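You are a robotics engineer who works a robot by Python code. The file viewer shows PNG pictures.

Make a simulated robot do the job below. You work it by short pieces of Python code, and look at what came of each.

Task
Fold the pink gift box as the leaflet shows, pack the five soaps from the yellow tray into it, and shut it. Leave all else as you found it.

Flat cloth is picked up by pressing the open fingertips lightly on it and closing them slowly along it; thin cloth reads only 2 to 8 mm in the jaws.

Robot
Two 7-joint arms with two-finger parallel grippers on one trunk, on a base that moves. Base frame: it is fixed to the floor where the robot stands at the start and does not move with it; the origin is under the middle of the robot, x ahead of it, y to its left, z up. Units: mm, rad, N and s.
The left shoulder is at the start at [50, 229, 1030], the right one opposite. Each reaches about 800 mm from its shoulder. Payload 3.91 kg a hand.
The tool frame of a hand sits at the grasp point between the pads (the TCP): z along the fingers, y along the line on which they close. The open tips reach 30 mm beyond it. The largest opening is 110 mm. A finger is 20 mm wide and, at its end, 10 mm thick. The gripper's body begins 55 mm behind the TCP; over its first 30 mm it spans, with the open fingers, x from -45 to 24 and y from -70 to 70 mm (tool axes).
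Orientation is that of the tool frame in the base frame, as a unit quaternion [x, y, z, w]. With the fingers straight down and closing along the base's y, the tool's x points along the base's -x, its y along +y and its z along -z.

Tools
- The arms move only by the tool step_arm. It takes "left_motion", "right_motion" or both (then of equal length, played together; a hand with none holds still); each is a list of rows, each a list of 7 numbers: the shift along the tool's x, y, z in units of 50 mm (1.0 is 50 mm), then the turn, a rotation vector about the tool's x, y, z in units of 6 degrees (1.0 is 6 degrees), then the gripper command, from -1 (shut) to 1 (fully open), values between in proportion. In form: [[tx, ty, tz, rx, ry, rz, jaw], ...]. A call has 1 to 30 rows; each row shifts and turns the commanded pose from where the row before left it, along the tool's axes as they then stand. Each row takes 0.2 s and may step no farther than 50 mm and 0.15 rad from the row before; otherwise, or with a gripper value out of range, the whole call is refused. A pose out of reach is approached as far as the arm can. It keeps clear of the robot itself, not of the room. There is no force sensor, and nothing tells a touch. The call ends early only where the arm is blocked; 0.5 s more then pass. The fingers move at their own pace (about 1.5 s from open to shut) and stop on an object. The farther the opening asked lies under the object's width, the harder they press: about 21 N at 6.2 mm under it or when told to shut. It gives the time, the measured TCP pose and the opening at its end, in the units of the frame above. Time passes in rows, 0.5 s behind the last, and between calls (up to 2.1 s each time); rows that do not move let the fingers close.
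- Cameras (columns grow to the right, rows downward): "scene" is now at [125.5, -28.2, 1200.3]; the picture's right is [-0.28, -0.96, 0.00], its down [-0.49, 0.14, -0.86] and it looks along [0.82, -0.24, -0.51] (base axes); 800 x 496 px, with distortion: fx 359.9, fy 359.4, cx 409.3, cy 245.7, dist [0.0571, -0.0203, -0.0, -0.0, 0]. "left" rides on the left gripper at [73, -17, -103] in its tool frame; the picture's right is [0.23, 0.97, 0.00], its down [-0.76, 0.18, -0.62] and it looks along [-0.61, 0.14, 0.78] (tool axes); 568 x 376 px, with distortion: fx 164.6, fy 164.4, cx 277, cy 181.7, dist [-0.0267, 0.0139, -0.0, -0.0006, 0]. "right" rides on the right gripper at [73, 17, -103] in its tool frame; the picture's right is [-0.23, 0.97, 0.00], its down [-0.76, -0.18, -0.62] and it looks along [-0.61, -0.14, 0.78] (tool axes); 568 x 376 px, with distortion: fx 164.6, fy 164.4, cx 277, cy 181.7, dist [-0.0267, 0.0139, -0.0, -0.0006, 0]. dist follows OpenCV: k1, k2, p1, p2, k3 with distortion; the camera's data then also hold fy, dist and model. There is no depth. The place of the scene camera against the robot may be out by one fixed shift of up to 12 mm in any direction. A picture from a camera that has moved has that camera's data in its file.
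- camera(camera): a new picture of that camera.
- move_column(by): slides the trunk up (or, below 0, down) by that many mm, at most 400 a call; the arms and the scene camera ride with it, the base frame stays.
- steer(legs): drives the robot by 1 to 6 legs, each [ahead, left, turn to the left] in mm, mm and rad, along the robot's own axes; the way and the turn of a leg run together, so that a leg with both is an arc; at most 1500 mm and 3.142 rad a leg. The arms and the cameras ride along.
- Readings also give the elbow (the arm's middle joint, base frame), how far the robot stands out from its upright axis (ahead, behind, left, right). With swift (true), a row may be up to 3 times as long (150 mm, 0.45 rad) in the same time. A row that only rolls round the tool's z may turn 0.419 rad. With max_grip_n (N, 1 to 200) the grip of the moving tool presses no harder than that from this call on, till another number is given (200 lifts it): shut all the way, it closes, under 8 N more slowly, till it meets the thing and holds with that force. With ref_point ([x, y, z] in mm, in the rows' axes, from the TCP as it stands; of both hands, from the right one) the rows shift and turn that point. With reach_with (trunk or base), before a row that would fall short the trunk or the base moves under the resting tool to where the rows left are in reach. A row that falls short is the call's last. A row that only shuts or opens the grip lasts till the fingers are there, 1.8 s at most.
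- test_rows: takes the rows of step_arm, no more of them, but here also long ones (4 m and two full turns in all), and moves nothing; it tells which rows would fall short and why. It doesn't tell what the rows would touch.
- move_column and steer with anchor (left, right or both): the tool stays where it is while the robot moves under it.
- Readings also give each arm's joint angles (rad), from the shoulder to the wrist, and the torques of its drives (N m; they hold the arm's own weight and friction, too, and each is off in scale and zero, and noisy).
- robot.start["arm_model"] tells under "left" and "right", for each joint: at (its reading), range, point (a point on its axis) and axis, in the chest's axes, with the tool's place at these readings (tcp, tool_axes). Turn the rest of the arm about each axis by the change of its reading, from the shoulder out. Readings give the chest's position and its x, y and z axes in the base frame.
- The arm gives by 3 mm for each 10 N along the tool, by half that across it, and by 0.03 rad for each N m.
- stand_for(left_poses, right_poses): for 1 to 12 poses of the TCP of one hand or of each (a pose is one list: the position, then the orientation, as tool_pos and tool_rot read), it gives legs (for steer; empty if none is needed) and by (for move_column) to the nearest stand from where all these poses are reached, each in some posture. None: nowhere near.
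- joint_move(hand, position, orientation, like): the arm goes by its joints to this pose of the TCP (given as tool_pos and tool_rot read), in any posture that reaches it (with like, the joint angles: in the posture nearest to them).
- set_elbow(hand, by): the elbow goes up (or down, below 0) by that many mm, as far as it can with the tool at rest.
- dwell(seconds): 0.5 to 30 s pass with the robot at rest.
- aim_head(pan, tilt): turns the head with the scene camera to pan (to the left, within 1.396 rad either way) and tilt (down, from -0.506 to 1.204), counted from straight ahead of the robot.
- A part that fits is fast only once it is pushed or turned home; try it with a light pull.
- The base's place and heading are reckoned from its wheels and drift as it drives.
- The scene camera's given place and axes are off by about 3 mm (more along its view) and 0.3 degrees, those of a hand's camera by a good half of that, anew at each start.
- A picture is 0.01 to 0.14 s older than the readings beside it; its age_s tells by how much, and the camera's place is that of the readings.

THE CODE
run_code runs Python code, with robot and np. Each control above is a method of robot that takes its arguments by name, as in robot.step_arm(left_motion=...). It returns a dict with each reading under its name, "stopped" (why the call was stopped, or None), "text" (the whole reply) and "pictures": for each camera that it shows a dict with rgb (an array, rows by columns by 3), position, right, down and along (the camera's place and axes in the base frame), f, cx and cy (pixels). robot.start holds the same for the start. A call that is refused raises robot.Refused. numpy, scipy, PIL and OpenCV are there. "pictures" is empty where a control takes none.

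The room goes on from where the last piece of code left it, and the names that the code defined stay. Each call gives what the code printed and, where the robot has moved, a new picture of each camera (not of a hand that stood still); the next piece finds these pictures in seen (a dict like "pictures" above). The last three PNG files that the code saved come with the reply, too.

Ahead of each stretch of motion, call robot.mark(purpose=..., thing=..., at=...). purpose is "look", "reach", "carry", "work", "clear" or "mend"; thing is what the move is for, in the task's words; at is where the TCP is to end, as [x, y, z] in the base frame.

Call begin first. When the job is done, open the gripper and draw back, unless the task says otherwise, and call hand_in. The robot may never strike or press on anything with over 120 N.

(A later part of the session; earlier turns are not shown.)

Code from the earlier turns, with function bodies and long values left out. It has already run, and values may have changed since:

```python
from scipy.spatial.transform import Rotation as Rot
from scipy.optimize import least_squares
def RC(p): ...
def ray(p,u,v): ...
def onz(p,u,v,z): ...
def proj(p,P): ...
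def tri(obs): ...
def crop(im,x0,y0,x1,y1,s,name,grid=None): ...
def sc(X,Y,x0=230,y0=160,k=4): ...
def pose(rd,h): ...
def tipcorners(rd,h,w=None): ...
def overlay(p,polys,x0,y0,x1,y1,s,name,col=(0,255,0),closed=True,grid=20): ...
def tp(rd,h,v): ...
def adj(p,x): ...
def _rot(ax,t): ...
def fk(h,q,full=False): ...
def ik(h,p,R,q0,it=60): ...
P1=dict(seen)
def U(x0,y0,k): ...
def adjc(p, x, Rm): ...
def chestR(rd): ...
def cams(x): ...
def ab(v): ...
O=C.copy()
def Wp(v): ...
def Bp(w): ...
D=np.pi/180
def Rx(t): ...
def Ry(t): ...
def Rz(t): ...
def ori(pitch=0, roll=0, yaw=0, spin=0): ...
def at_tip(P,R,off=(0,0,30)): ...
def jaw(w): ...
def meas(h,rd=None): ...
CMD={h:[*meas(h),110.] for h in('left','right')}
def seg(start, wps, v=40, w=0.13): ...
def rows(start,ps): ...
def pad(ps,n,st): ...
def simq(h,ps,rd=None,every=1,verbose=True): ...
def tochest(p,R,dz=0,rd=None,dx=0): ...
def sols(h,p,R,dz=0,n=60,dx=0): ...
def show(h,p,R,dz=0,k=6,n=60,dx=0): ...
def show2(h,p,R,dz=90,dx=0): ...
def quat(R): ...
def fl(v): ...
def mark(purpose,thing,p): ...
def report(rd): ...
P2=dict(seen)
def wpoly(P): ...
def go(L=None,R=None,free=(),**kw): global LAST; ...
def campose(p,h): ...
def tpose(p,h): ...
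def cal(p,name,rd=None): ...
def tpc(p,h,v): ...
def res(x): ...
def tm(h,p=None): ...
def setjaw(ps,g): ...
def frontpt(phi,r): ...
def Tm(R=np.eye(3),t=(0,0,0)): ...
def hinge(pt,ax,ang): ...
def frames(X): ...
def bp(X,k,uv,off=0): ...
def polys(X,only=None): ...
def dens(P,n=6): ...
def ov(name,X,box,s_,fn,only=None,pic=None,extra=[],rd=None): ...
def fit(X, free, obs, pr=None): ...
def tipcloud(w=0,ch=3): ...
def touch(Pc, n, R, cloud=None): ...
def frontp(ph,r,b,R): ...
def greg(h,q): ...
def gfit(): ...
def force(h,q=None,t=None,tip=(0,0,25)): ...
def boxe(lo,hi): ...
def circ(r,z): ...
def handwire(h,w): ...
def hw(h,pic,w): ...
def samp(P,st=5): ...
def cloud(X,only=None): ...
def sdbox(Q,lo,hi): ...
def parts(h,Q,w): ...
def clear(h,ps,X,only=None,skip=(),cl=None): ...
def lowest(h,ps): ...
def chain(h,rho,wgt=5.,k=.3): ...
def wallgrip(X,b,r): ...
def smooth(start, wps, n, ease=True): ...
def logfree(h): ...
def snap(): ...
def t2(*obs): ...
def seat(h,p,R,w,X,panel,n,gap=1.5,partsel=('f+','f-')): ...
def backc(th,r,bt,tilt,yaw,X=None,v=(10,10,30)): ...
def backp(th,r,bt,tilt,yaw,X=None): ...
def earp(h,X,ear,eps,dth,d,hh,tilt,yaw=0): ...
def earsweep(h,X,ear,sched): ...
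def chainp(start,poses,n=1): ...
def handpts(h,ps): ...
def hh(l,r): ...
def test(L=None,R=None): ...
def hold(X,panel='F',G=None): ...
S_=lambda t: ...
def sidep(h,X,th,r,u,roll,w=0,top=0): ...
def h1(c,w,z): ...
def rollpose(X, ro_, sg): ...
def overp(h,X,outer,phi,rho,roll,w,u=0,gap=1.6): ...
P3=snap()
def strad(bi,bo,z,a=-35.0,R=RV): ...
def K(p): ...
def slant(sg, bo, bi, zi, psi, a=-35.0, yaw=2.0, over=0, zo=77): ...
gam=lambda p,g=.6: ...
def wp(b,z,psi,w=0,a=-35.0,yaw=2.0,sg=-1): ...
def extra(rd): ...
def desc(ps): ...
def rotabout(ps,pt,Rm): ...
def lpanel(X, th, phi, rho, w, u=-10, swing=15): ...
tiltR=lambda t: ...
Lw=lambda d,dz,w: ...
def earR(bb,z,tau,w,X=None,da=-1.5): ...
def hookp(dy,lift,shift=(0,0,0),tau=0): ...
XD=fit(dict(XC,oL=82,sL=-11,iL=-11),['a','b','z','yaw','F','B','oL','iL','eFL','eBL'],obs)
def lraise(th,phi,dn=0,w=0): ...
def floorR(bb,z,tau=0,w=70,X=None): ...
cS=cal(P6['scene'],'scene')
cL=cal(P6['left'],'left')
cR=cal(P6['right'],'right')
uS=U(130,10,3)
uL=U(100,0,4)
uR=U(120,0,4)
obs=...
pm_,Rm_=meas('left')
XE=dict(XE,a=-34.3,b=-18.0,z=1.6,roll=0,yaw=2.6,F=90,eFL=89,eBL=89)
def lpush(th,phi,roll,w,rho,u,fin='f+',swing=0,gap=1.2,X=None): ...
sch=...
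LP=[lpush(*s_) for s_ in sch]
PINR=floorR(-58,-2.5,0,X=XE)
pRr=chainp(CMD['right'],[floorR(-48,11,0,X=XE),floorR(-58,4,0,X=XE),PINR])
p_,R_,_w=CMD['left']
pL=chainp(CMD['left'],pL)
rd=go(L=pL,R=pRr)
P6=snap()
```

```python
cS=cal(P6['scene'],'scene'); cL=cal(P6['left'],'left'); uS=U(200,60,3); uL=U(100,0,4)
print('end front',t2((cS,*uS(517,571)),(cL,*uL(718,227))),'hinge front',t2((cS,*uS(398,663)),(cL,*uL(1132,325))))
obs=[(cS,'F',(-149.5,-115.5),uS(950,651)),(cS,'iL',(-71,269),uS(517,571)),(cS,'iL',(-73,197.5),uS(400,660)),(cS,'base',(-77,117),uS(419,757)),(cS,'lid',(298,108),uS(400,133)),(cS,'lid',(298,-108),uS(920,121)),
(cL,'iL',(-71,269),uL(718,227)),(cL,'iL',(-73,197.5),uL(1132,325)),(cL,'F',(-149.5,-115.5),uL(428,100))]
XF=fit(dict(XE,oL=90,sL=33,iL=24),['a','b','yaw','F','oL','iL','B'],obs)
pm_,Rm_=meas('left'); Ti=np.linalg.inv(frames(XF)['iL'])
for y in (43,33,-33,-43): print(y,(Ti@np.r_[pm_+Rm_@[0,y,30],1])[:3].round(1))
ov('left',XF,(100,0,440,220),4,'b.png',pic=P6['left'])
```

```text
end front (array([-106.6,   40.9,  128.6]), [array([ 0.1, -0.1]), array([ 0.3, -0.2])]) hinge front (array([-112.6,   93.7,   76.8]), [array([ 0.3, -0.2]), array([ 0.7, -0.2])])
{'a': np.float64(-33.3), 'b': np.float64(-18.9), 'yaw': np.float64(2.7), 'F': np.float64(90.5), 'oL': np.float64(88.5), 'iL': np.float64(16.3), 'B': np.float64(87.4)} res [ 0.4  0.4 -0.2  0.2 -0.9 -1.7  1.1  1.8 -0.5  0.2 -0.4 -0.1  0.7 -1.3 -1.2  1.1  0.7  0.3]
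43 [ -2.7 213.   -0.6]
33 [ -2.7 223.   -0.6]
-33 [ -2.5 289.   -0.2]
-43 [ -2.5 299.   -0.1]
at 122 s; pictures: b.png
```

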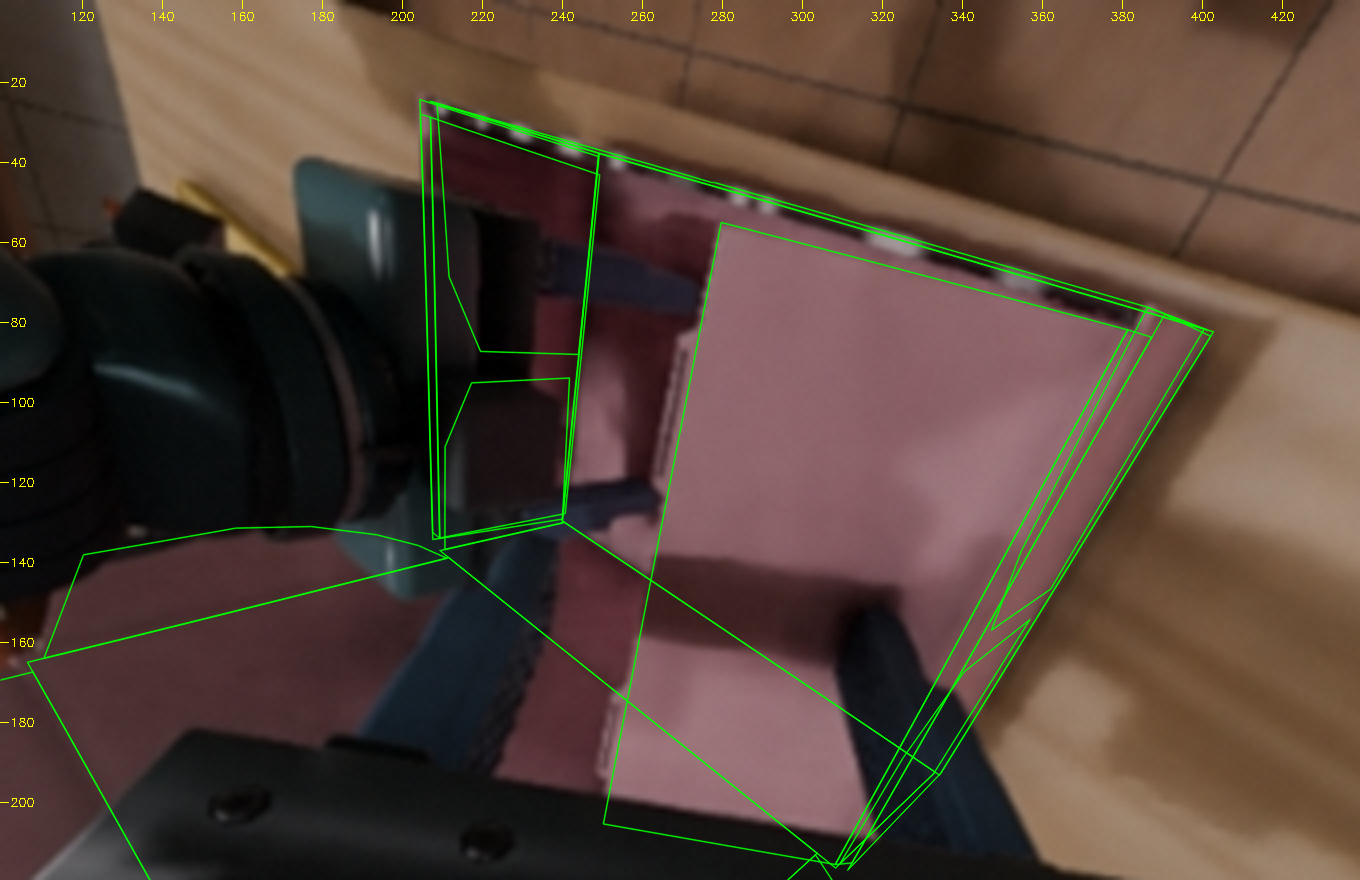

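```python
XF=dict(XF,z=1.6)
def lp(th,phi,roll,w,rho,fin,k):
    (p,R,w_),Xe=lpush(th,phi,roll,w,rho,-2,fin,X=XF); return (p+np.array([0,-1.8,-3.0])*k,R,w_),Xe
sch=[(89,60,-42,66,24,'f+',1),(89,61,-42,52,24,'f+',1),(89,62,-41,38,24,'f+',1),(89,62,-38,24,24,'f+',1),(89,63,-32,11,24,'f+',1),(89,65,-24,11,35,'f-',.7),(89,68,-17,24,35,'f-',.5),(89,72,-13,38,35,'f-',.5),(89,79,-11,51,35,'f-',.5),(88,91,-8,55,35,'f-',.4),(88,105,-4,55,35,'f-',.3)]
LP=[lp(*s_) for s_ in sch]
for ps,Xe in LP: print(desc(ps),clear('left',ps,Xe,only=['iL','sL','oL','lid','fL','F'])[:3],hh(ps,CMD['right']))
aL=float(bp(XF,'base',(-2,112))[0]); print(aL,bp(XF,'base',(-2,117.5)))
sL_=lambda bo,bi,zi,psi,over=0: slant(1,bo,bi,zi,psi,a=aL+(95-(bo+bi)/2)*.047,yaw=XF['yaw'],over=over)
ps=sL_(108,59,55,0); print(desc(ps))
pL=chainp(CMD['left'],[p for p,_ in LP]+[ps])
p_,R_,w_=PINR; tipR_=p_+R_@[0,0,30]
Rlean=lambda t:(lambda q:(q[0]+[0,0,10*np.sin(t*D)],q[1],q[2]))(rotabout(PINR,tipR_,Rot.from_rotvec(Rz(2.6)@[1,0,0]*t*D).as_matrix()))
pRr=chainp(CMD['right'],[Rlean(t) for t in(0,0,0,0,0,1,2.5,4,5.5,7,8,8)])
test(pL,pRr)
```

```text
([-38.6, 50.0, 114.6], 'roll', np.float64(-42.0), 'w', 66) [(-1.9, 'f+', 'iL'), (14.2, 'f+', 'sL'), (20.0, 'f+', 'oL')] 51
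([-38.9, 55.0, 109.7], 'roll', np.float64(-42.0), 'w', 52) [(-1.8, 'f+', 'iL'), (10.9, 'f-', 'iL'), (14.2, 'f+', 'sL')] 59
([-39.1, 59.7, 104.4], 'roll', np.float64(-41.0), 'w', 38) [(-1.8, 'f+', 'iL'), (7.4, 'f-', 'iL'), (14.3, 'f+', 'sL')] 68
([-39.3, 64.3, 98.9], 'roll', np.float64(-38.0), 'w', 24) [(-2.1, 'f+', 'iL'), (2.6, 'f-', 'iL'), (14.5, 'f+', 'sL')] 79
([-39.5, 68.4, 93.3], 'roll', np.float64(-32.0), 'w', 11) [(-2.5, 'f+', 'iL'), (-1.1, 'f-', 'iL'), (14.9, 'f+', 'sL')] 86
([-39.4, 68.1, 92.9], 'roll', np.float64(-24.0), 'w', 11) [(-1.4, 'f-', 'iL'), (-0.7, 'f+', 'iL'), (15.1, 'f+', 'sL')] 74
([-39.7, 74.2, 91.1], 'roll', np.float64(-17.0), 'w', 24) [(-0.8, 'f-', 'iL'), (2.9, 'f+', 'iL'), (4.4, 'f+', 'sL')] 69
([-40.0, 80.0, 87.9], 'roll', np.float64(-13.0), 'w', 38) [(-0.7, 'f-', 'iL'), (4.5, 'f+', 'iL'), (4.5, 'f+', 'sL')] 69
([-40.2, 84.7, 82.2], 'roll', np.float64(-11.0), 'w', 51) [(-0.6, 'f-', 'iL'), (10.2, 'f+', 'oL'), (10.2, 'f+', 'sL')] 72
([-40.3, 86.9, 76.2], 'roll', np.float64(-8.0), 'w', 55) [(0.4, 'f-', 'iL'), (13.4, 'f+', 'oL'), (13.5, 'f+', 'sL')] 69
([-40.3, 87.4, 69.2], 'roll', np.float64(-4.0), 'w', 55) [(1.6, 'f-', 'iL'), (14.2, 'f+', 'oL'), (14.4, 'f+', 'sL')] 62
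-40.48370366687098 [-40.738  98.334   1.6  ]
([-39.9, 83.5, 55.0], 'roll', np.float64(0.0), 'w', 49.0)
12 every row is in reach
at 122 s; pictures: scene
```

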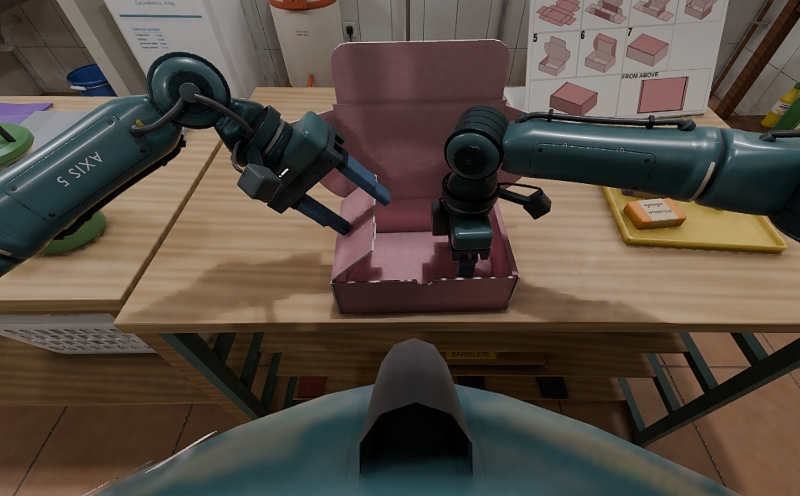

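```python
sch=[(89,62,-44,66,24,'f+',1.2),(89,63,-44,52,24,'f+',1.2),(89,63,-42,38,24,'f+',1.1),(89,63,-38,24,24,'f+',1),(89,64,-32,11,24,'f+',1),(89,66,-24,11,35,'f-',.7),(89,69,-17,24,35,'f-',.5),(89,73,-13,38,35,'f-',.5),(89,80,-11,52,35,'f-',.5),(88,92,-8,58,35,'f-',.4),(88,106,-4,58,35,'f-',.3)]
LP=[lp(*s_) for s_ in sch]
pL=chainp(CMD['left'],[p for p,_ in LP]+[sL_(109,59,55,0)])
mark('work','pink gift box: left inner wall',pL[-1][0])
rd=go(L=pL,R=pRr); extra(rd); print(force('right'),force('left'))
P6=snap()
crop(gam(P6['scene'],.8),200,60,560,330,3,'a.png',grid=20)
crop(gam(P6['left'],.7),100,0,400,220,4,'b.png',grid=20)
```

```text
t 124.8 stopped None
left tcp [-42.   85.5  87.1] err [-2.   1.5  2.1] rot [-0.3 -0.1  0.1] w 49.3 q [ 1.24  0.48 -1.27  1.74 -1.84  1.75 -1.92] tau [9.93, -0.79, 4.18, 3.15, 0.19, 0.04, -0.16]
right tcp [-35.  -80.9  33.7] err [ 0.5 -0.6  5.1] rot [ 0.1 -0.1  0.1] w 69.9 q [ 1.32  0.53 -1.54  1.69  1.41 -1.38 -0.46] tau [8.84, 0.33, 2.84, 0.83, 0.0, -0.12, -0.1]
EXTRA: []
[ -0.2   0.9 -10.8] [-0.2 -0.2 -5.8]
at 125 s; pictures: scene, right, left, a.png, b.png
```

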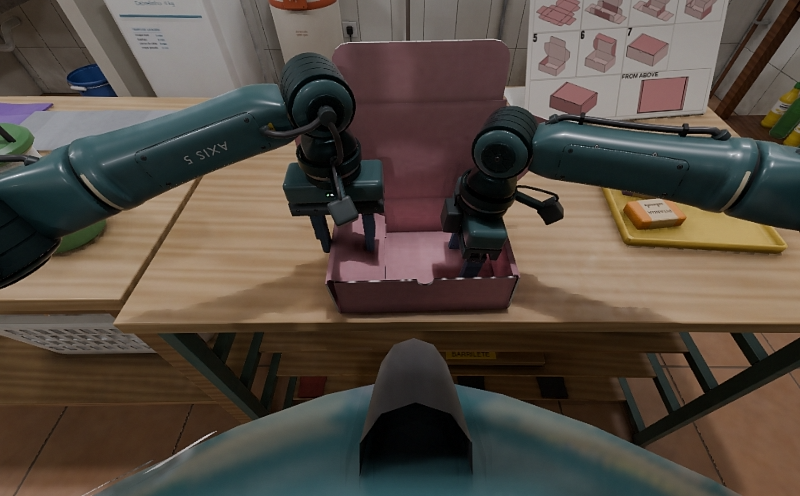

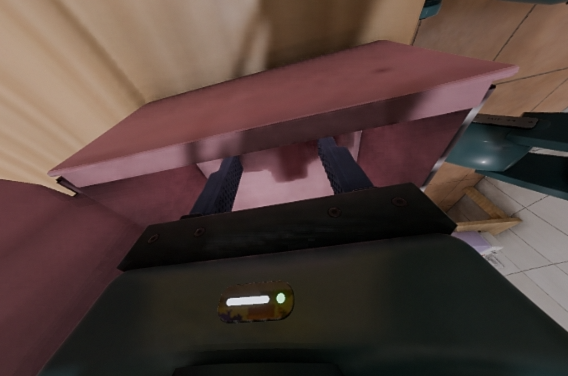

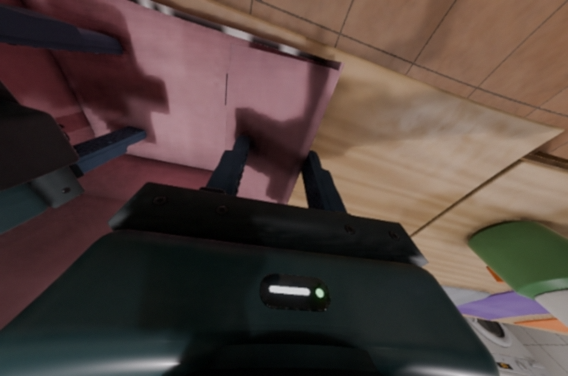

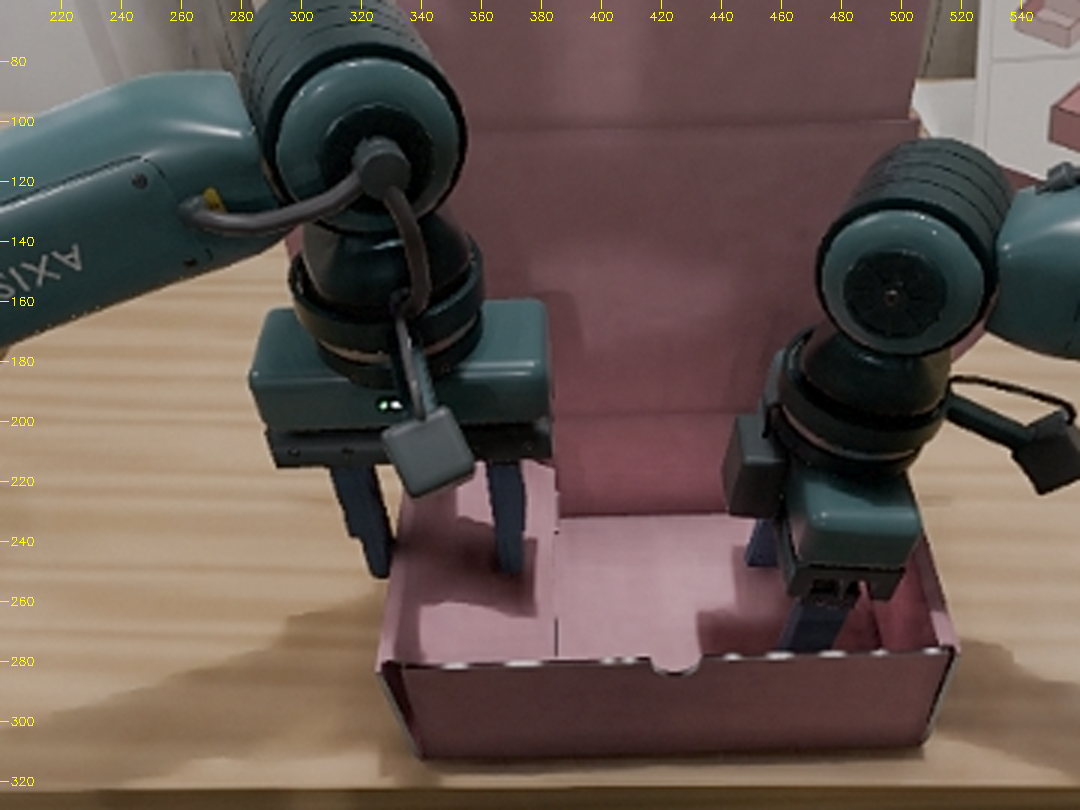

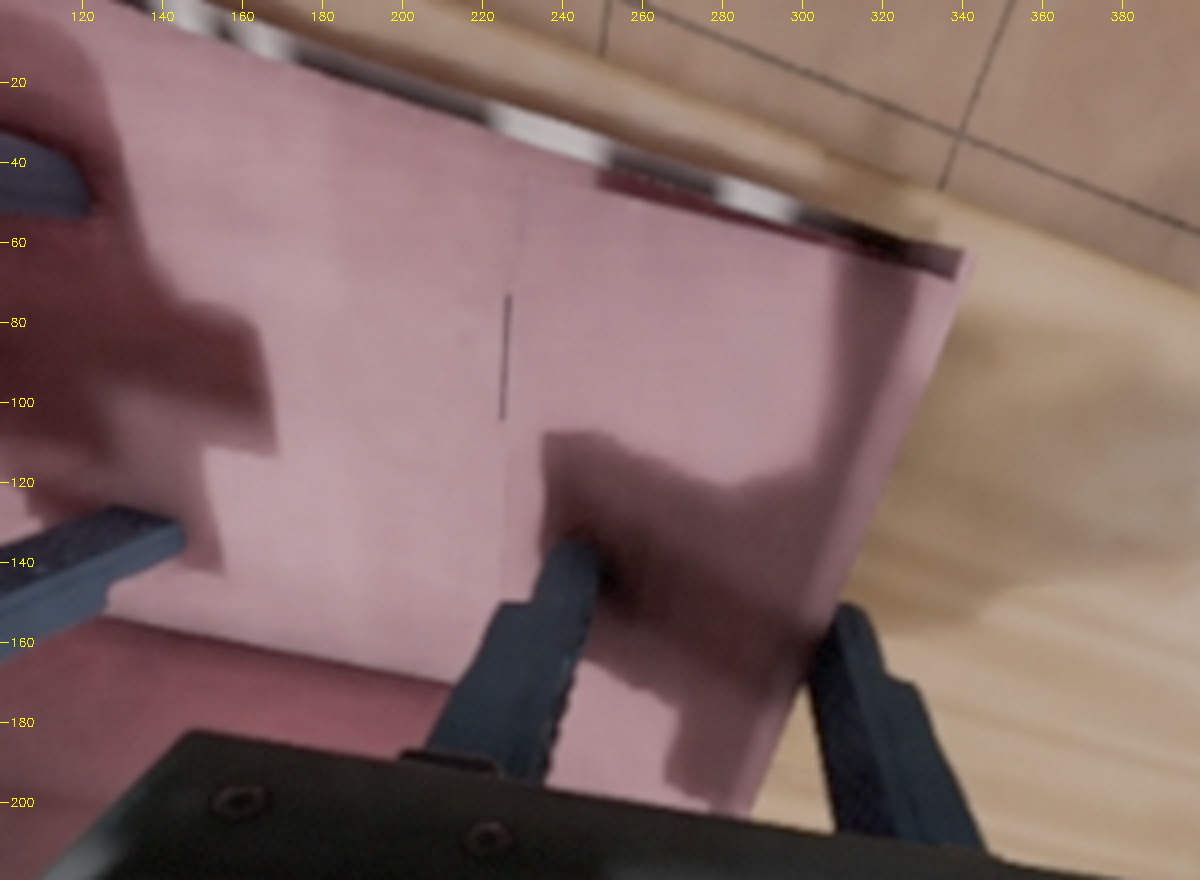

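```python
dl=np.array([1.5,-1.2,-1.0])
sh=lambda ps,k=1:(ps[0]+dl*k,ps[1],ps[2])
wl=lambda b,z,psi,w=0:sh(wp(b,z,psi,w=w,a=aL,yaw=XF['yaw'],sg=1))
KK=[sh(sL_(*s_)) for s_ in[(106,60,46,1),(103,61,37,3),(102,62,29,6),(101.5,64,22,8),(101,70,21.5,8),(100.5,77,22.5,8),(100,83,23.5,8),(100,88,24.3,8,4)]]+[wl(96.5,26.5,5),wl(95.5,27,2),wl(95.5,27.5,-1),wl(95.5,27.5,-1)]
print([(desc(p)[0],round(p[2],1),hh(p,CMD['right'])) for p in KK])
pL=chainp(CMD['left'],KK)
if test(pL,None):
    mark('work','pink gift box: left inner wall',pL[-1][0])
    rd=go(L=pL); extra(rd); print(force('right'),force('left'))
    P6=snap()
    crop(gam(P6['scene'],.6),300,180,420,330,7,'a.png',grid=20)
    crop(gam(P6['left'],.6),180,0,380,220,5,'b.png',grid=20)
```

```text
[([-38.4, 82.1, 45.4], 46.5, 70), ([-38.4, 81.8, 37.2], 44.0, 65), ([-38.4, 83.1, 30.3], 44.8, 61), ([-38.4, 85.0, 24.1], 44.8, 56), ([-38.5, 87.8, 23.2], 38.4, 59), ([-38.7, 91.1, 23.6], 30.9, 62), ([-38.8, 93.8, 24.2], 24.3, 65), ([-38.9, 96.3, 24.6], 15.2, 67), ([-39.0, 95.3, 25.5], 0, 74), ([-39.0, 94.3, 26.0], 0, 78), ([-39.0, 94.3, 26.5], 0, 83), ([-39.0, 94.3, 26.5], 0, 83)]
12 every row is in reach
t 127.4 stopped None
left tcp [-39.1  96.   56.4] err [-0.1  1.2 -0.1] rot [ 0.6 -0.2 -0.2] w 8.9 q [ 1.23  0.52 -1.34  1.74 -1.85  1.66 -1.94] tau [11.94, -2.01, 5.54, 4.13, 0.53, -0.44, -0.08]
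right tcp [-35.1 -80.8  33.7] err [ 0.4 -0.5  5.1] rot [ 0.1 -0.2  0.2] w 69.6 q [ 1.33  0.53 -1.53  1.7   1.42 -1.39 -0.46] tau [8.85, 0.44, 2.96, 0.69, -0.11, -0.04, -0.07]
EXTRA: []
[  0.4   1.  -11. ] [-0.7 -2.7 -1.2]
at 127 s; pictures: scene, left, a.png, b.png
```

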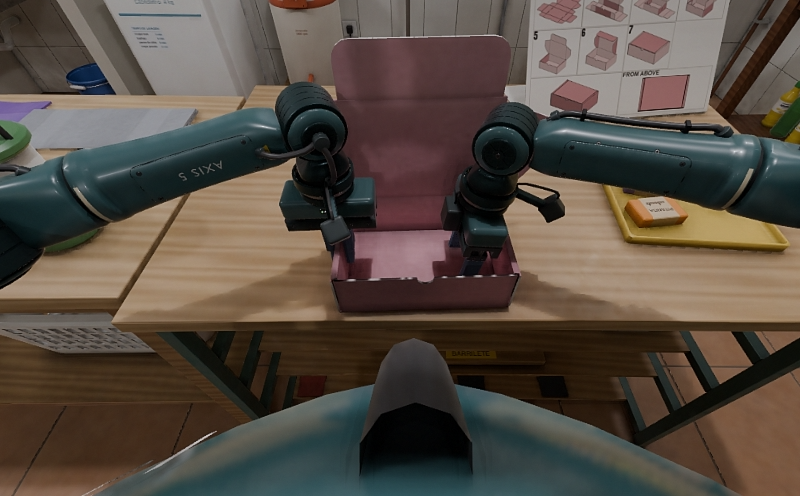

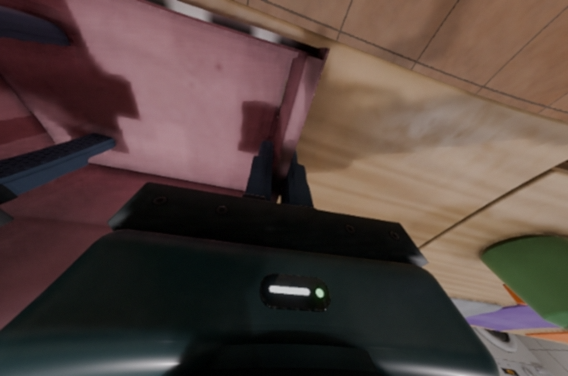

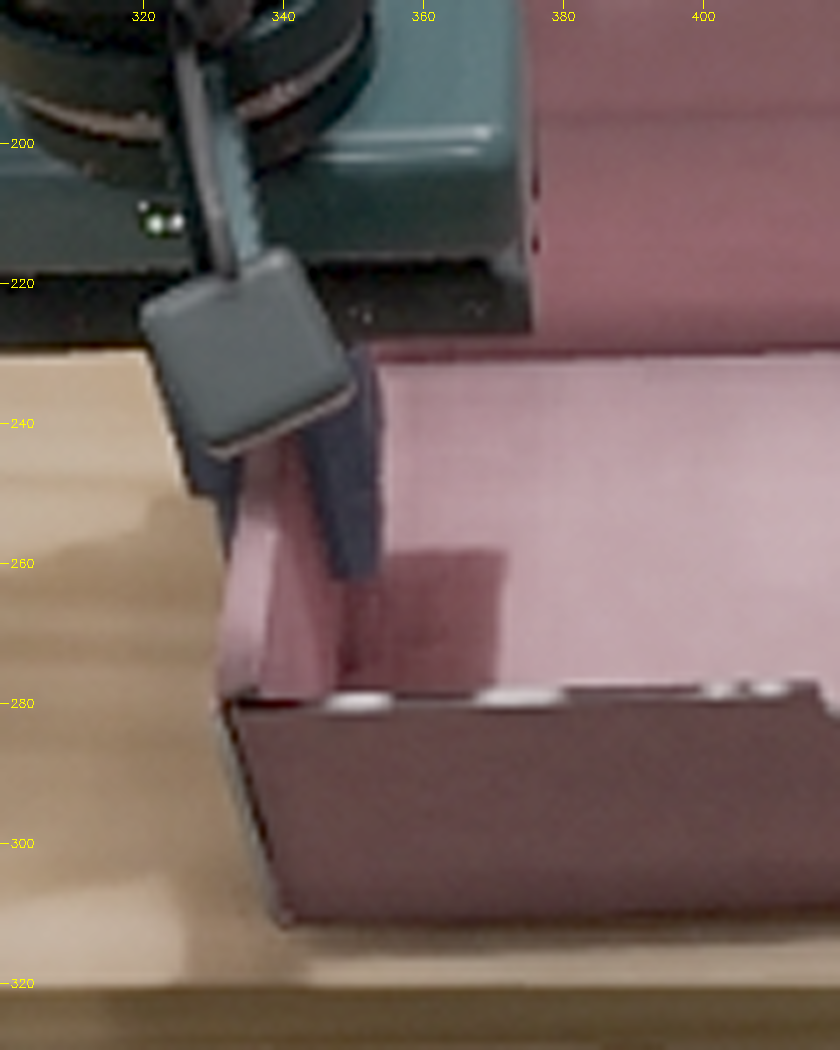

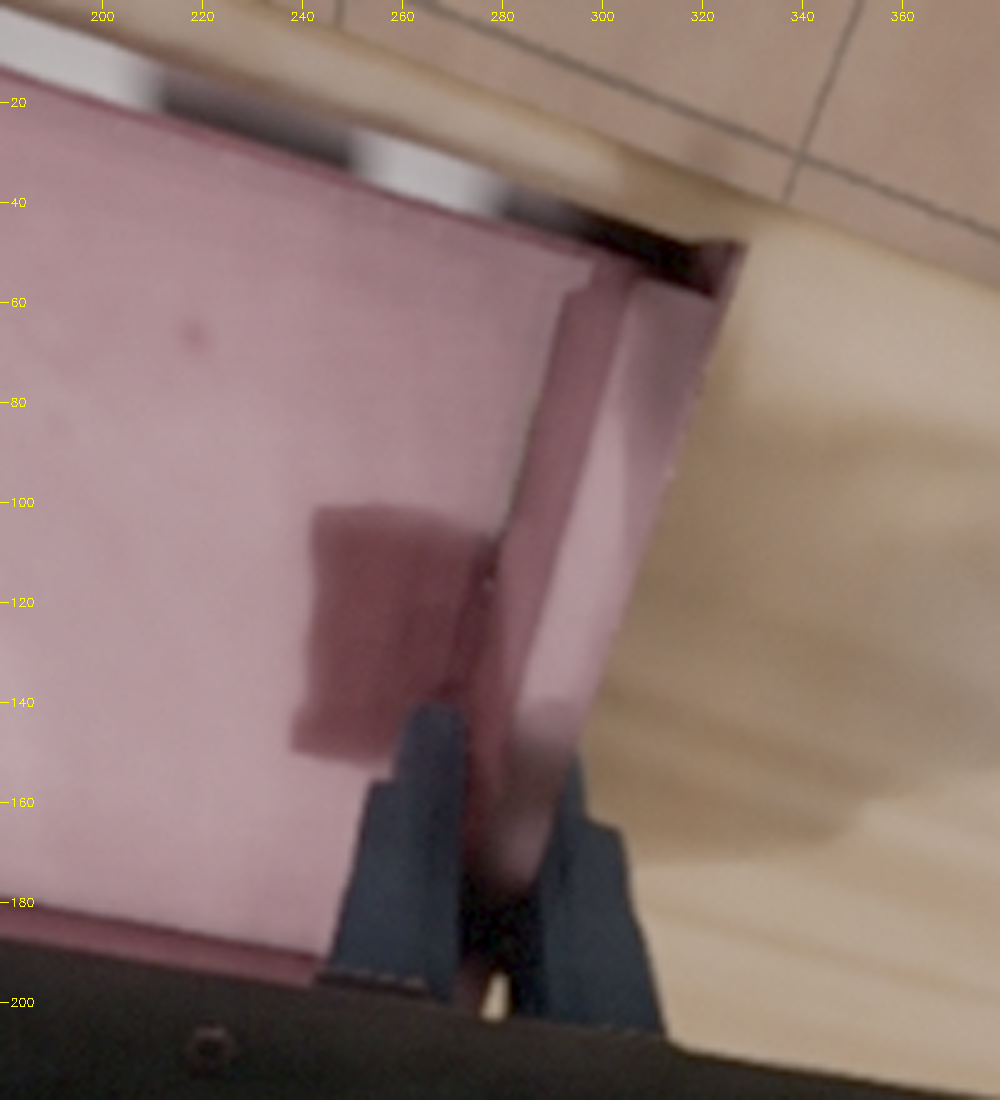

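```python
KK=[wl(96.5,26,0),wl(96.5,22,0),wl(96.5,18,0),wl(96.5,16.5,0),wl(96.5,16.5,0)]
mark('work','pink gift box: left tabs into their slots',KK[-1][0])
rd=go(L=chainp(CMD['left'],KK),max_grip_n=9); extra(rd); print(force('left'))
PA=snap()
KK=[wl(96.5,24,0,8),wl(95.5,25,0,18),wl(94,25,0,26)]
mark('work','pink gift box: check that the left tabs hold',KK[-1][0])
rd=go(L=chainp(CMD['left'],KK),max_grip_n=200); extra(rd); print(force('left'))
P6=snap()
crop(gam(P6['scene'],.6),300,180,420,330,7,'a.png',grid=20)
crop(gam(P6['left'],.6),220,20,360,220,6,'b.png',grid=20)
crop(gam(PA['left'],.6),220,20,360,220,6,'c.png',grid=20)
```

```text
t 128.5 stopped None
left tcp [-40.4  97.6  53.4] err [-1.4  2.3  7.9] rot [-0.2 -0.4 -0.1] w 9.4 q [ 1.23  0.52 -1.35  1.73 -1.86  1.66 -1.94] tau [6.1, -1.54, 1.3, 2.13, 0.19, -0.79, -0.02]
right tcp [-35.3 -80.9  33.7] err [ 0.2 -0.6  5.1] rot [ 0.  -0.2  0.2] w 69.6 q [ 1.33  0.53 -1.53  1.69  1.42 -1.38 -0.46] tau [8.75, 0.07, 2.95, 1.11, 0.23, -0.29, -0.1]
EXTRA: []
[  1.6  -3.6 -17.4]
t 129.6 stopped None
left tcp [-38.5  92.9  54.3] err [0.5 0.1 0.3] rot [ 0.1  0.  -0.3] w 25.8 q [ 1.24  0.51 -1.35  1.72 -1.85  1.67 -1.94] tau [12.13, 0.17, 6.03, 3.84, 0.21, -0.05, -0.17]
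right tcp [-35.2 -80.9  33.7] err [ 0.3 -0.6  5.1] rot [-0.  -0.1  0.3] w 69.6 q [ 1.33  0.53 -1.53  1.7   1.42 -1.39 -0.46] tau [8.89, 0.67, 3.02, 0.54, -0.11, -0.02, -0.11]
EXTRA: []
[-0.1 -0.2 -0.1]
at 130 s; pictures: scene, left, a.png, b.png, c.png
```

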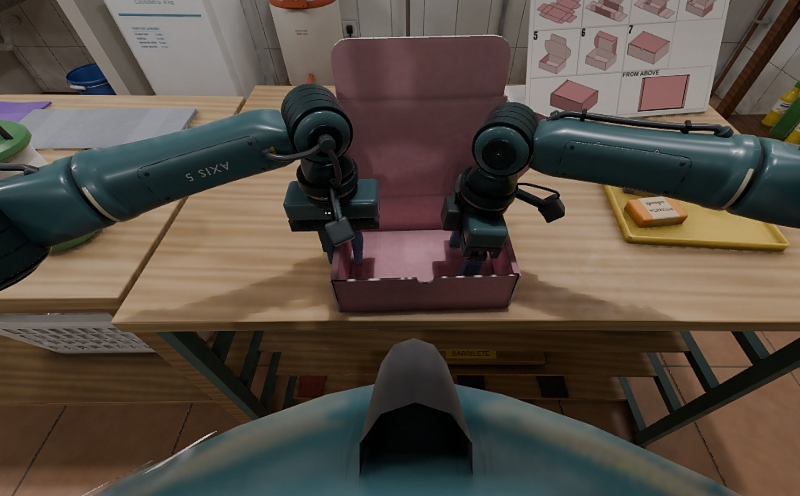

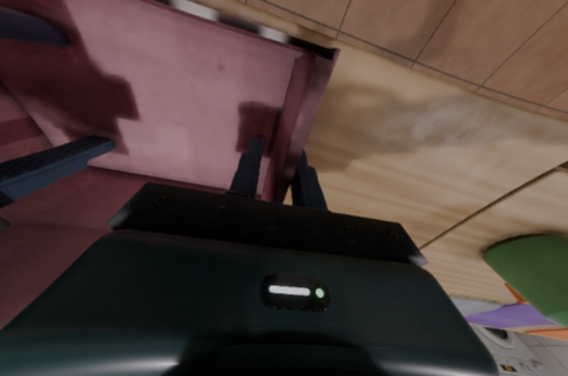

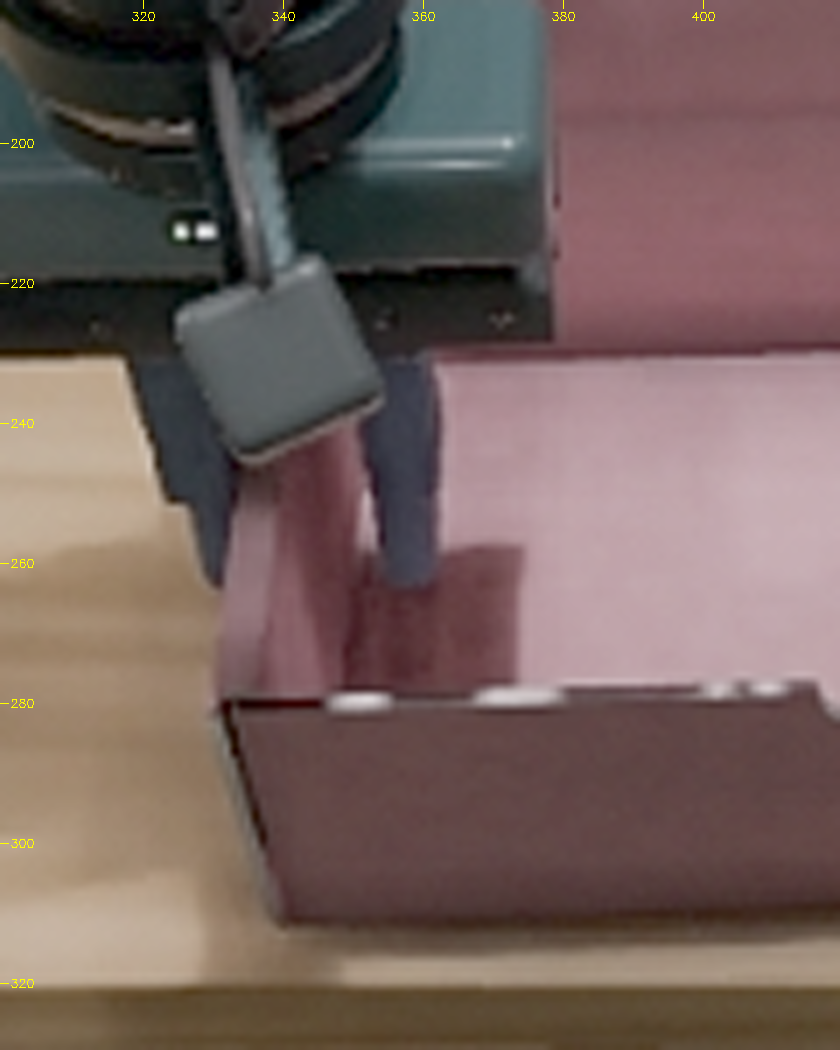

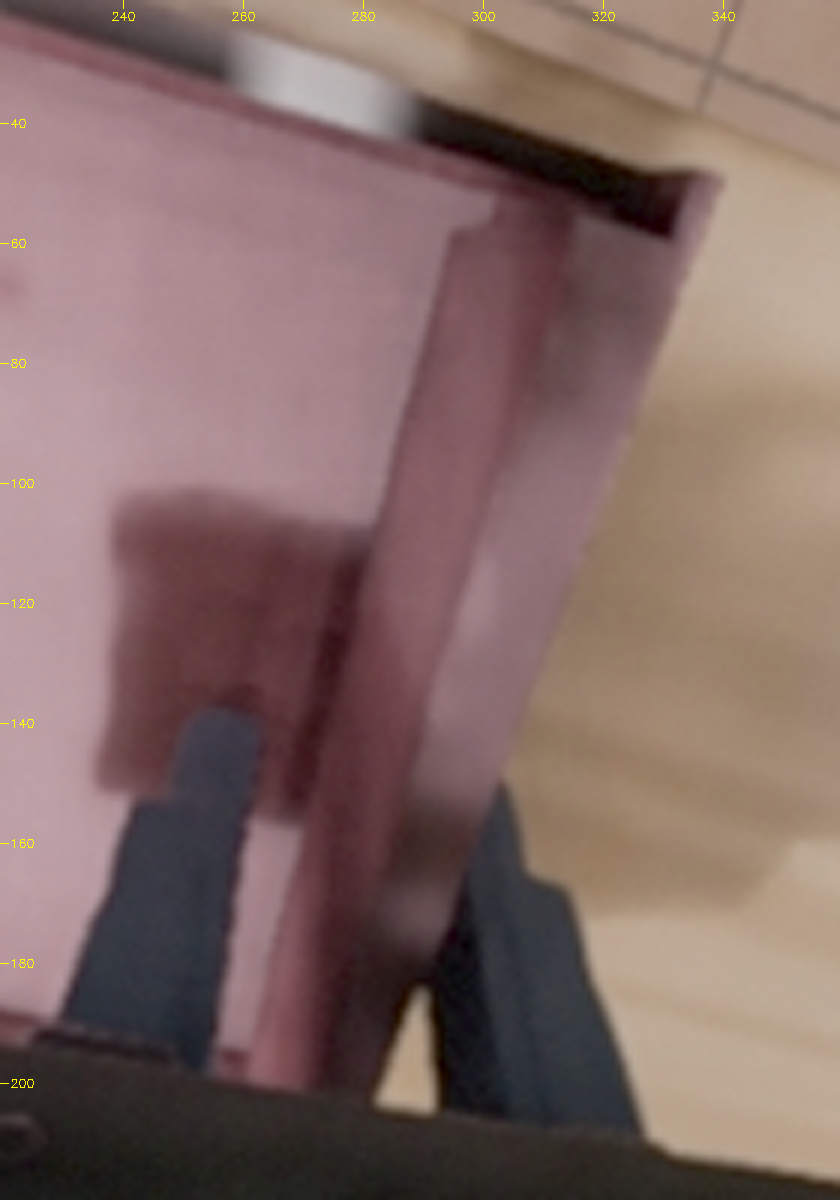

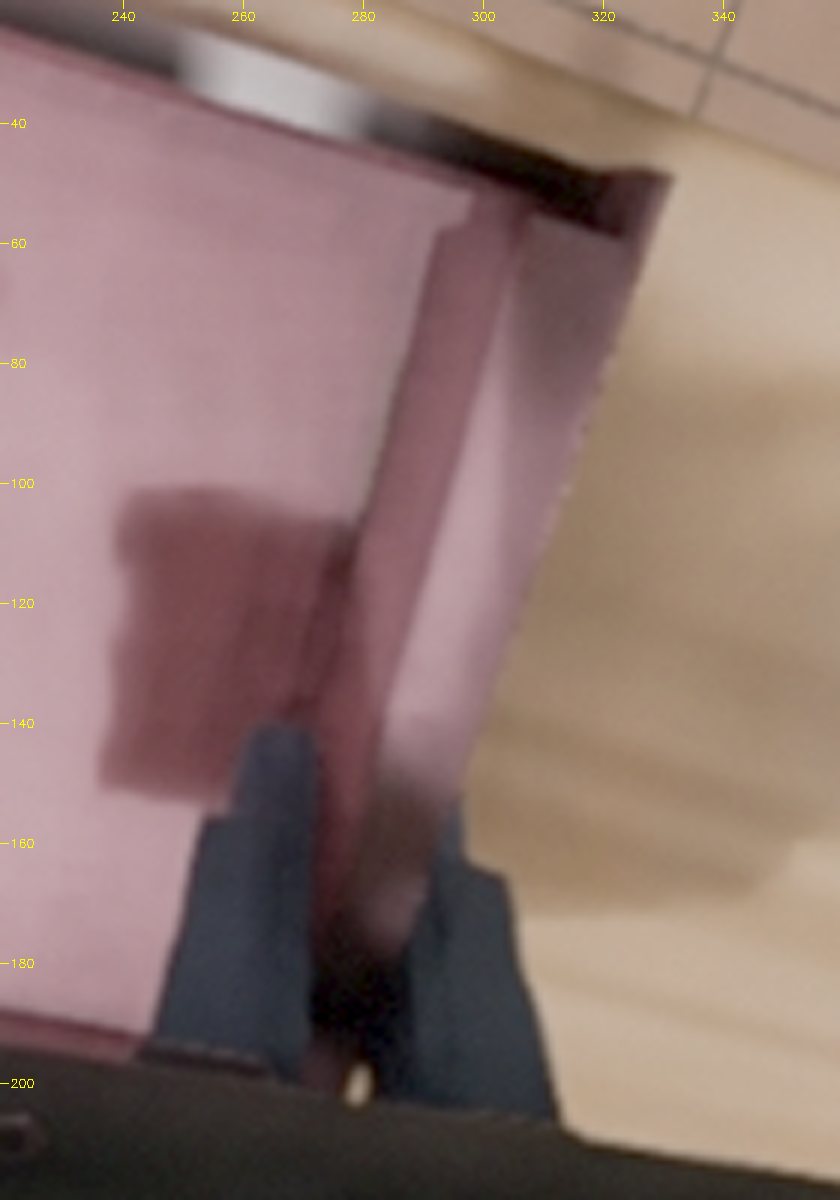

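```python
crop(gam(P2['scene'],.85),575,120,795,260,6,'a.png',grid=10)
for k in ('P0','P1','P3','P4','P5','P7','P8','P9','PB'):
    try: print(k,np.round(globals()[k]['scene']['position'],1),np.round(globals()[k]['scene']['along'],3))
    except Exception as e: print(k,e)
print('P2',P2['scene']['position'],P2['scene']['along'],'now',P6['scene']['position'],P6['scene']['along'])
crop(gam(P1['scene'],.85),575,120,795,260,6,'b.png',grid=10)
crop(gam(P3['right'],.7),40,170,170,290,8,'c.png',grid=10)
```

```text
P0 [ 125.5  -28.2 1200.3] [ 0.823 -0.242 -0.514]
P1 [ 398.   -52.1 1200.3] [ 0.68  -0.524 -0.514]
P3 [ 397.9  -21.6 1253.9] [ 0.617 -0.24  -0.749]
P4 [ 398.3  -21.7 1252.4] [ 0.617 -0.24  -0.749]
P5 [ 398.2  -21.6 1250. ] [ 0.617 -0.24  -0.749]
P7 [ 398.8  -22.  1253. ] [ 0.617 -0.24  -0.75 ]
P8 [ 397.6  -21.6 1250.1] [ 0.618 -0.24  -0.749]
P9 [ 398.6  -21.9 1252.2] [ 0.617 -0.24  -0.75 ]
PB [ 397.3  -21.7 1250.3] [ 0.618 -0.24  -0.749]
P2 [ 399.3  -22.1 1251.8] [ 0.616 -0.24  -0.75 ] now [ 398.6  -21.7 1250.2] [ 0.617 -0.24  -0.75 ]
at 130 s; pictures: a.png, b.png, c.png
```

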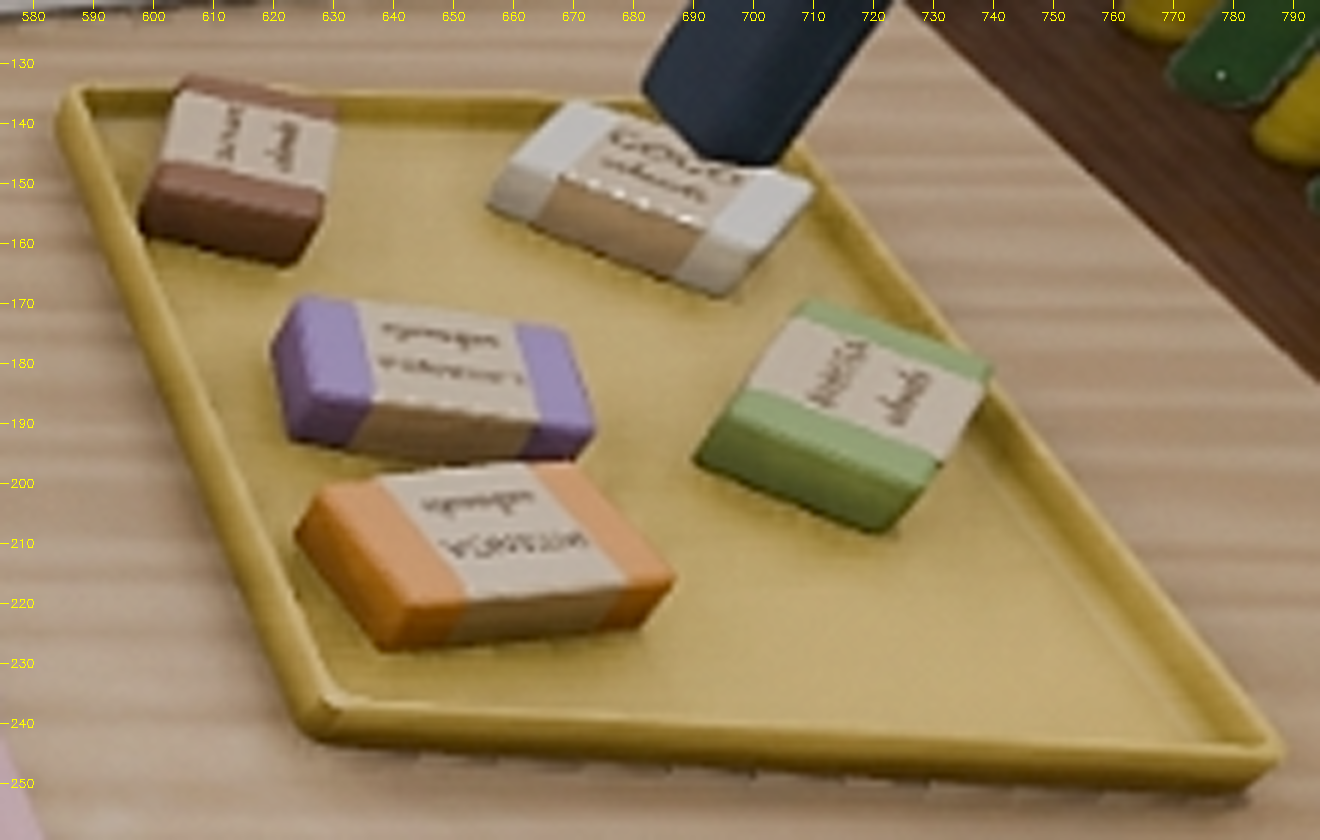

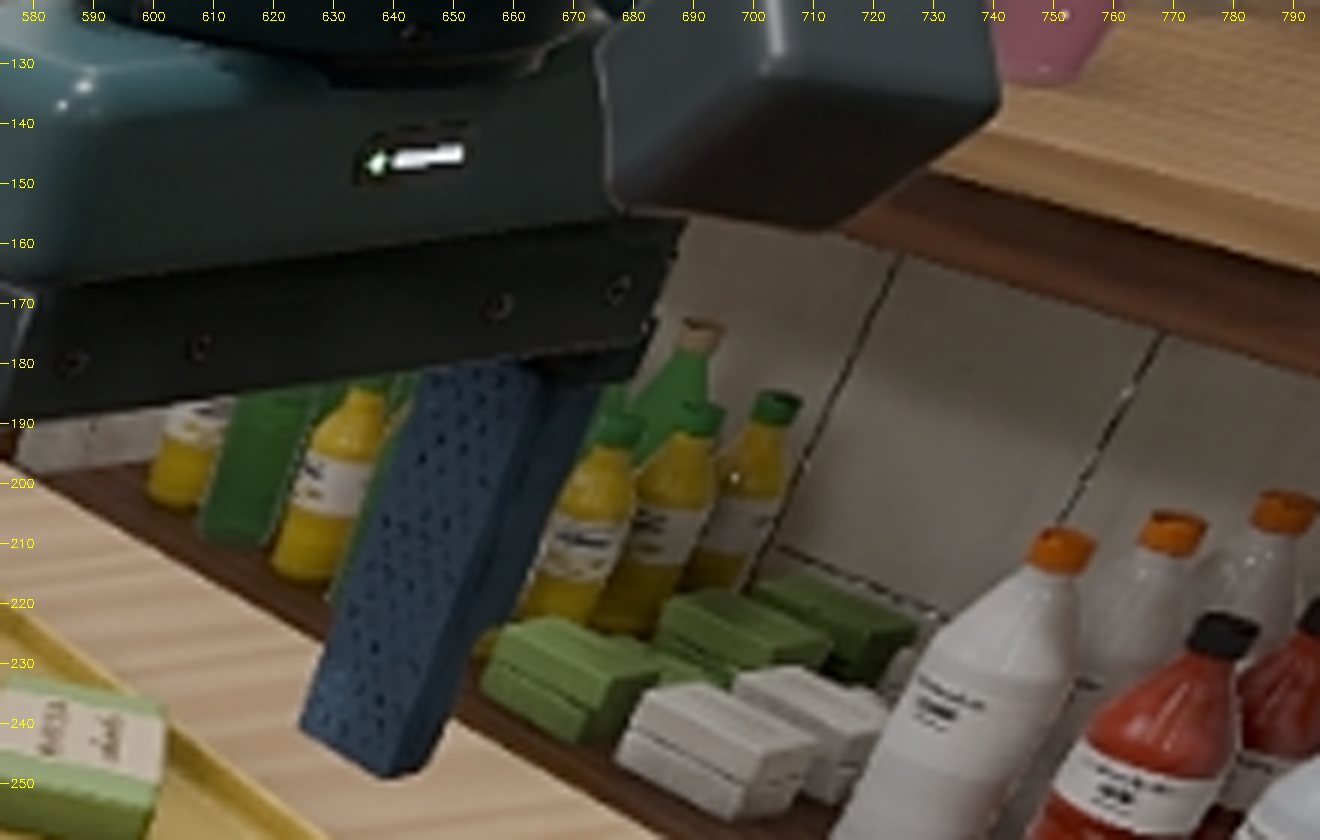

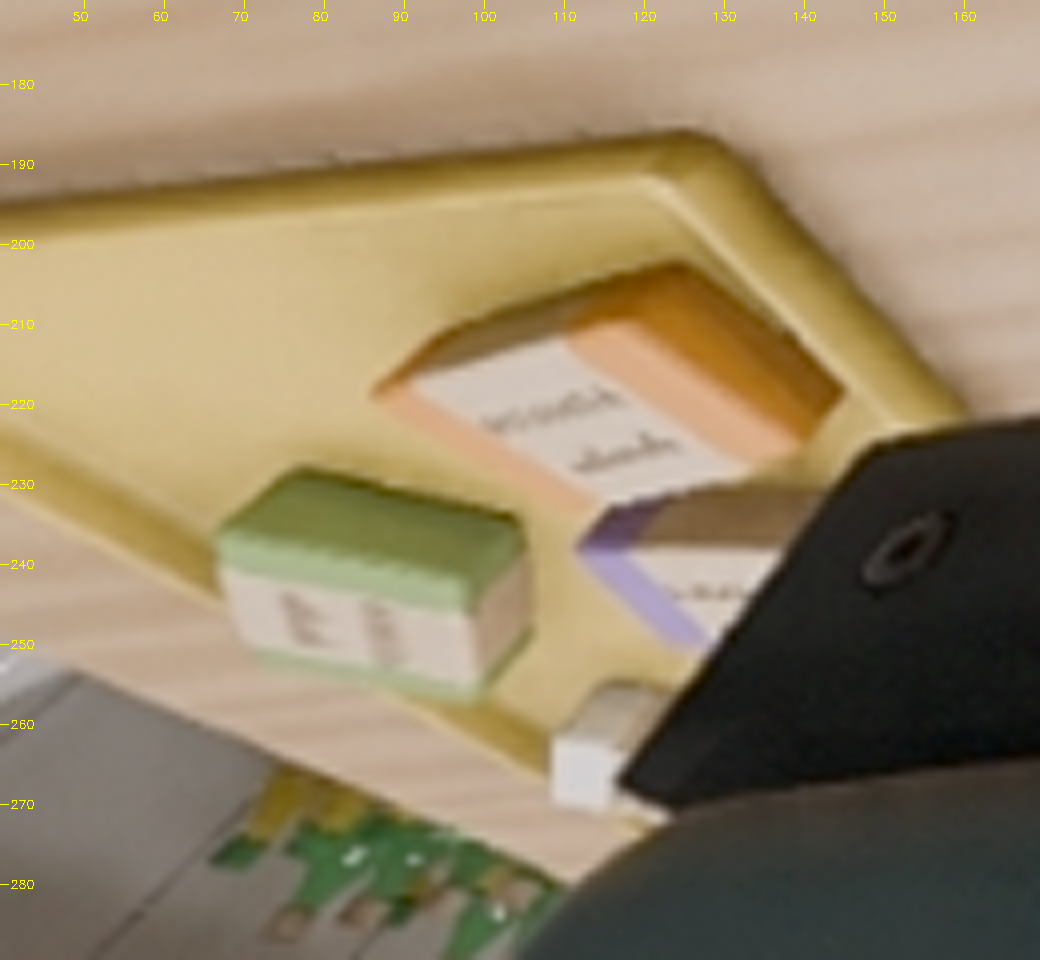

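```python
c2_=cal(P2['scene'],'scene'); cR3=cal(P3['right'],'right'); u2_=U(575,120,6); u3_=U(40,170,8)
# corner keys: (s_long, s_short, top) in soap axes; x = long axis
SO={'orange':(-90,[(c2_,u2_,{(-1,1,1):(322,483),(1,1,1):(577,460),(1,-1,1):(677,575),(-1,-1,1):(412,610),(-1,1,0):(292,535),(-1,-1,0):(380,652),(1,-1,0):(640,630)}),(cR3,u3_,{(-1,-1,1):(622,322),(1,-1,1):(372,393),(-1,1,1):(800,450),(-1,-1,0):(678,260),(-1,1,0):(848,390)})]),
'purple':(-90,[(c2_,u2_,{(-1,1,1):(297,296),(1,1,1):(565,326),(1,-1,1):(597,425),(-1,-1,1):(312,392),(-1,1,0):(270,347),(-1,-1,0):(290,442)})]),
'brown':(-20,[(c2_,u2_,{(1,1,1):(183,73),(1,-1,1):(342,100),(-1,-1,1):(325,210),(-1,1,1):(150,177),(-1,1,0):(138,228),(-1,-1,0):(298,268)})]),
'white':(-120,[(c2_,u2_,{(-1,1,1):(567,100),(1,1,1):(815,180),(1,-1,1):(752,250),(-1,-1,1):(508,160),(-1,-1,0):(485,208),(1,-1,0):(722,298)})]),
'green':(-40,[(c2_,u2_,{(1,1,1):(803,298),(1,-1,1):(997,362),(-1,-1,1):(930,480),(-1,1,1):(728,410),(-1,1,0):(692,462),(-1,-1,0):(890,535)}),(cR3,u3_,{(-1,-1,1):(215,540),(-1,1,1):(475,590),(1,1,1):(480,700),(-1,-1,0):(298,465),(-1,1,0):(525,515)})])}
def scorner(s,dim,k): return np.array([s[0],s[1],dim[3]])+Rz(s[2])@np.array([k[0]*dim[0]/2,k[1]*dim[1]/2,k[2]*dim[2]])
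names=list(SO)
def fres(x):
    e=[(x[3]-3)*.5]
    for i,nm in enumerate(names):
        for c,uu,d in SO[nm][1]:
            for k,px in d.items(): e+=list(proj(c,Wp(scorner(x[4+3*i:7+3*i],x[:4],k)))[0]-uu(*px))
    return e
x0_=[80,50,25,3]+sum([[a_,b_,SO[n][0]] for n,(a_,b_) in zip(names,[(55,-416),(130,-430),(240,-400),(220,-520),(110,-540)])],[])
o_=least_squares(fres,x0_); DIM=o_.x[:4]; SOAP={nm:o_.x[4+3*i:7+3*i] for i,nm in enumerate(names)}
print(DIM.round(1),{k:v.round(1) for k,v in SOAP.items()},np.abs(o_.fun).max().round(1),o_.fun.std().round(2))
print('rim',[Bp(onz(c2_,*u2_(*p),O[2]+14)).round(0) for p in [(75,90),(335,703),(1278,745),(775,105)]], t2((c2_,*u2_(338,705)),(cR3,*u3_(648,178))))
print('leaflet',[Bp(onz(c2_,u,v,O[2])).round(0) for u,v in [(524,126),(700,113),(502,88)]])
```

```text
[72.3 48.7 19.   7. ] {'orange': array([  70. , -410.1,  -83.2]), 'purple': array([ 144.6, -426.7, -104.3]), 'brown': array([ 260.5, -413.9,  -25.2]), 'white': array([ 239.5, -534.6, -134.4]), 'green': array([ 130.6, -539.8,  -42.2])} 2.0 0.58
rim [array([ 310., -377.,   14.]), array([  17., -352.,   14.]), array([   2., -579.,   14.]), array([ 295., -606.,   14.])] (array([  11.8, -348.1,   19. ]), [array([-0.,  0.]), array([-0.,  0.])])
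leaflet [array([ 371., -261.,    0.]), array([ 415., -668.,    0.]), array([ 553., -241.,    0.])]
at 130 s; pictures: none, as the robot has not moved
```

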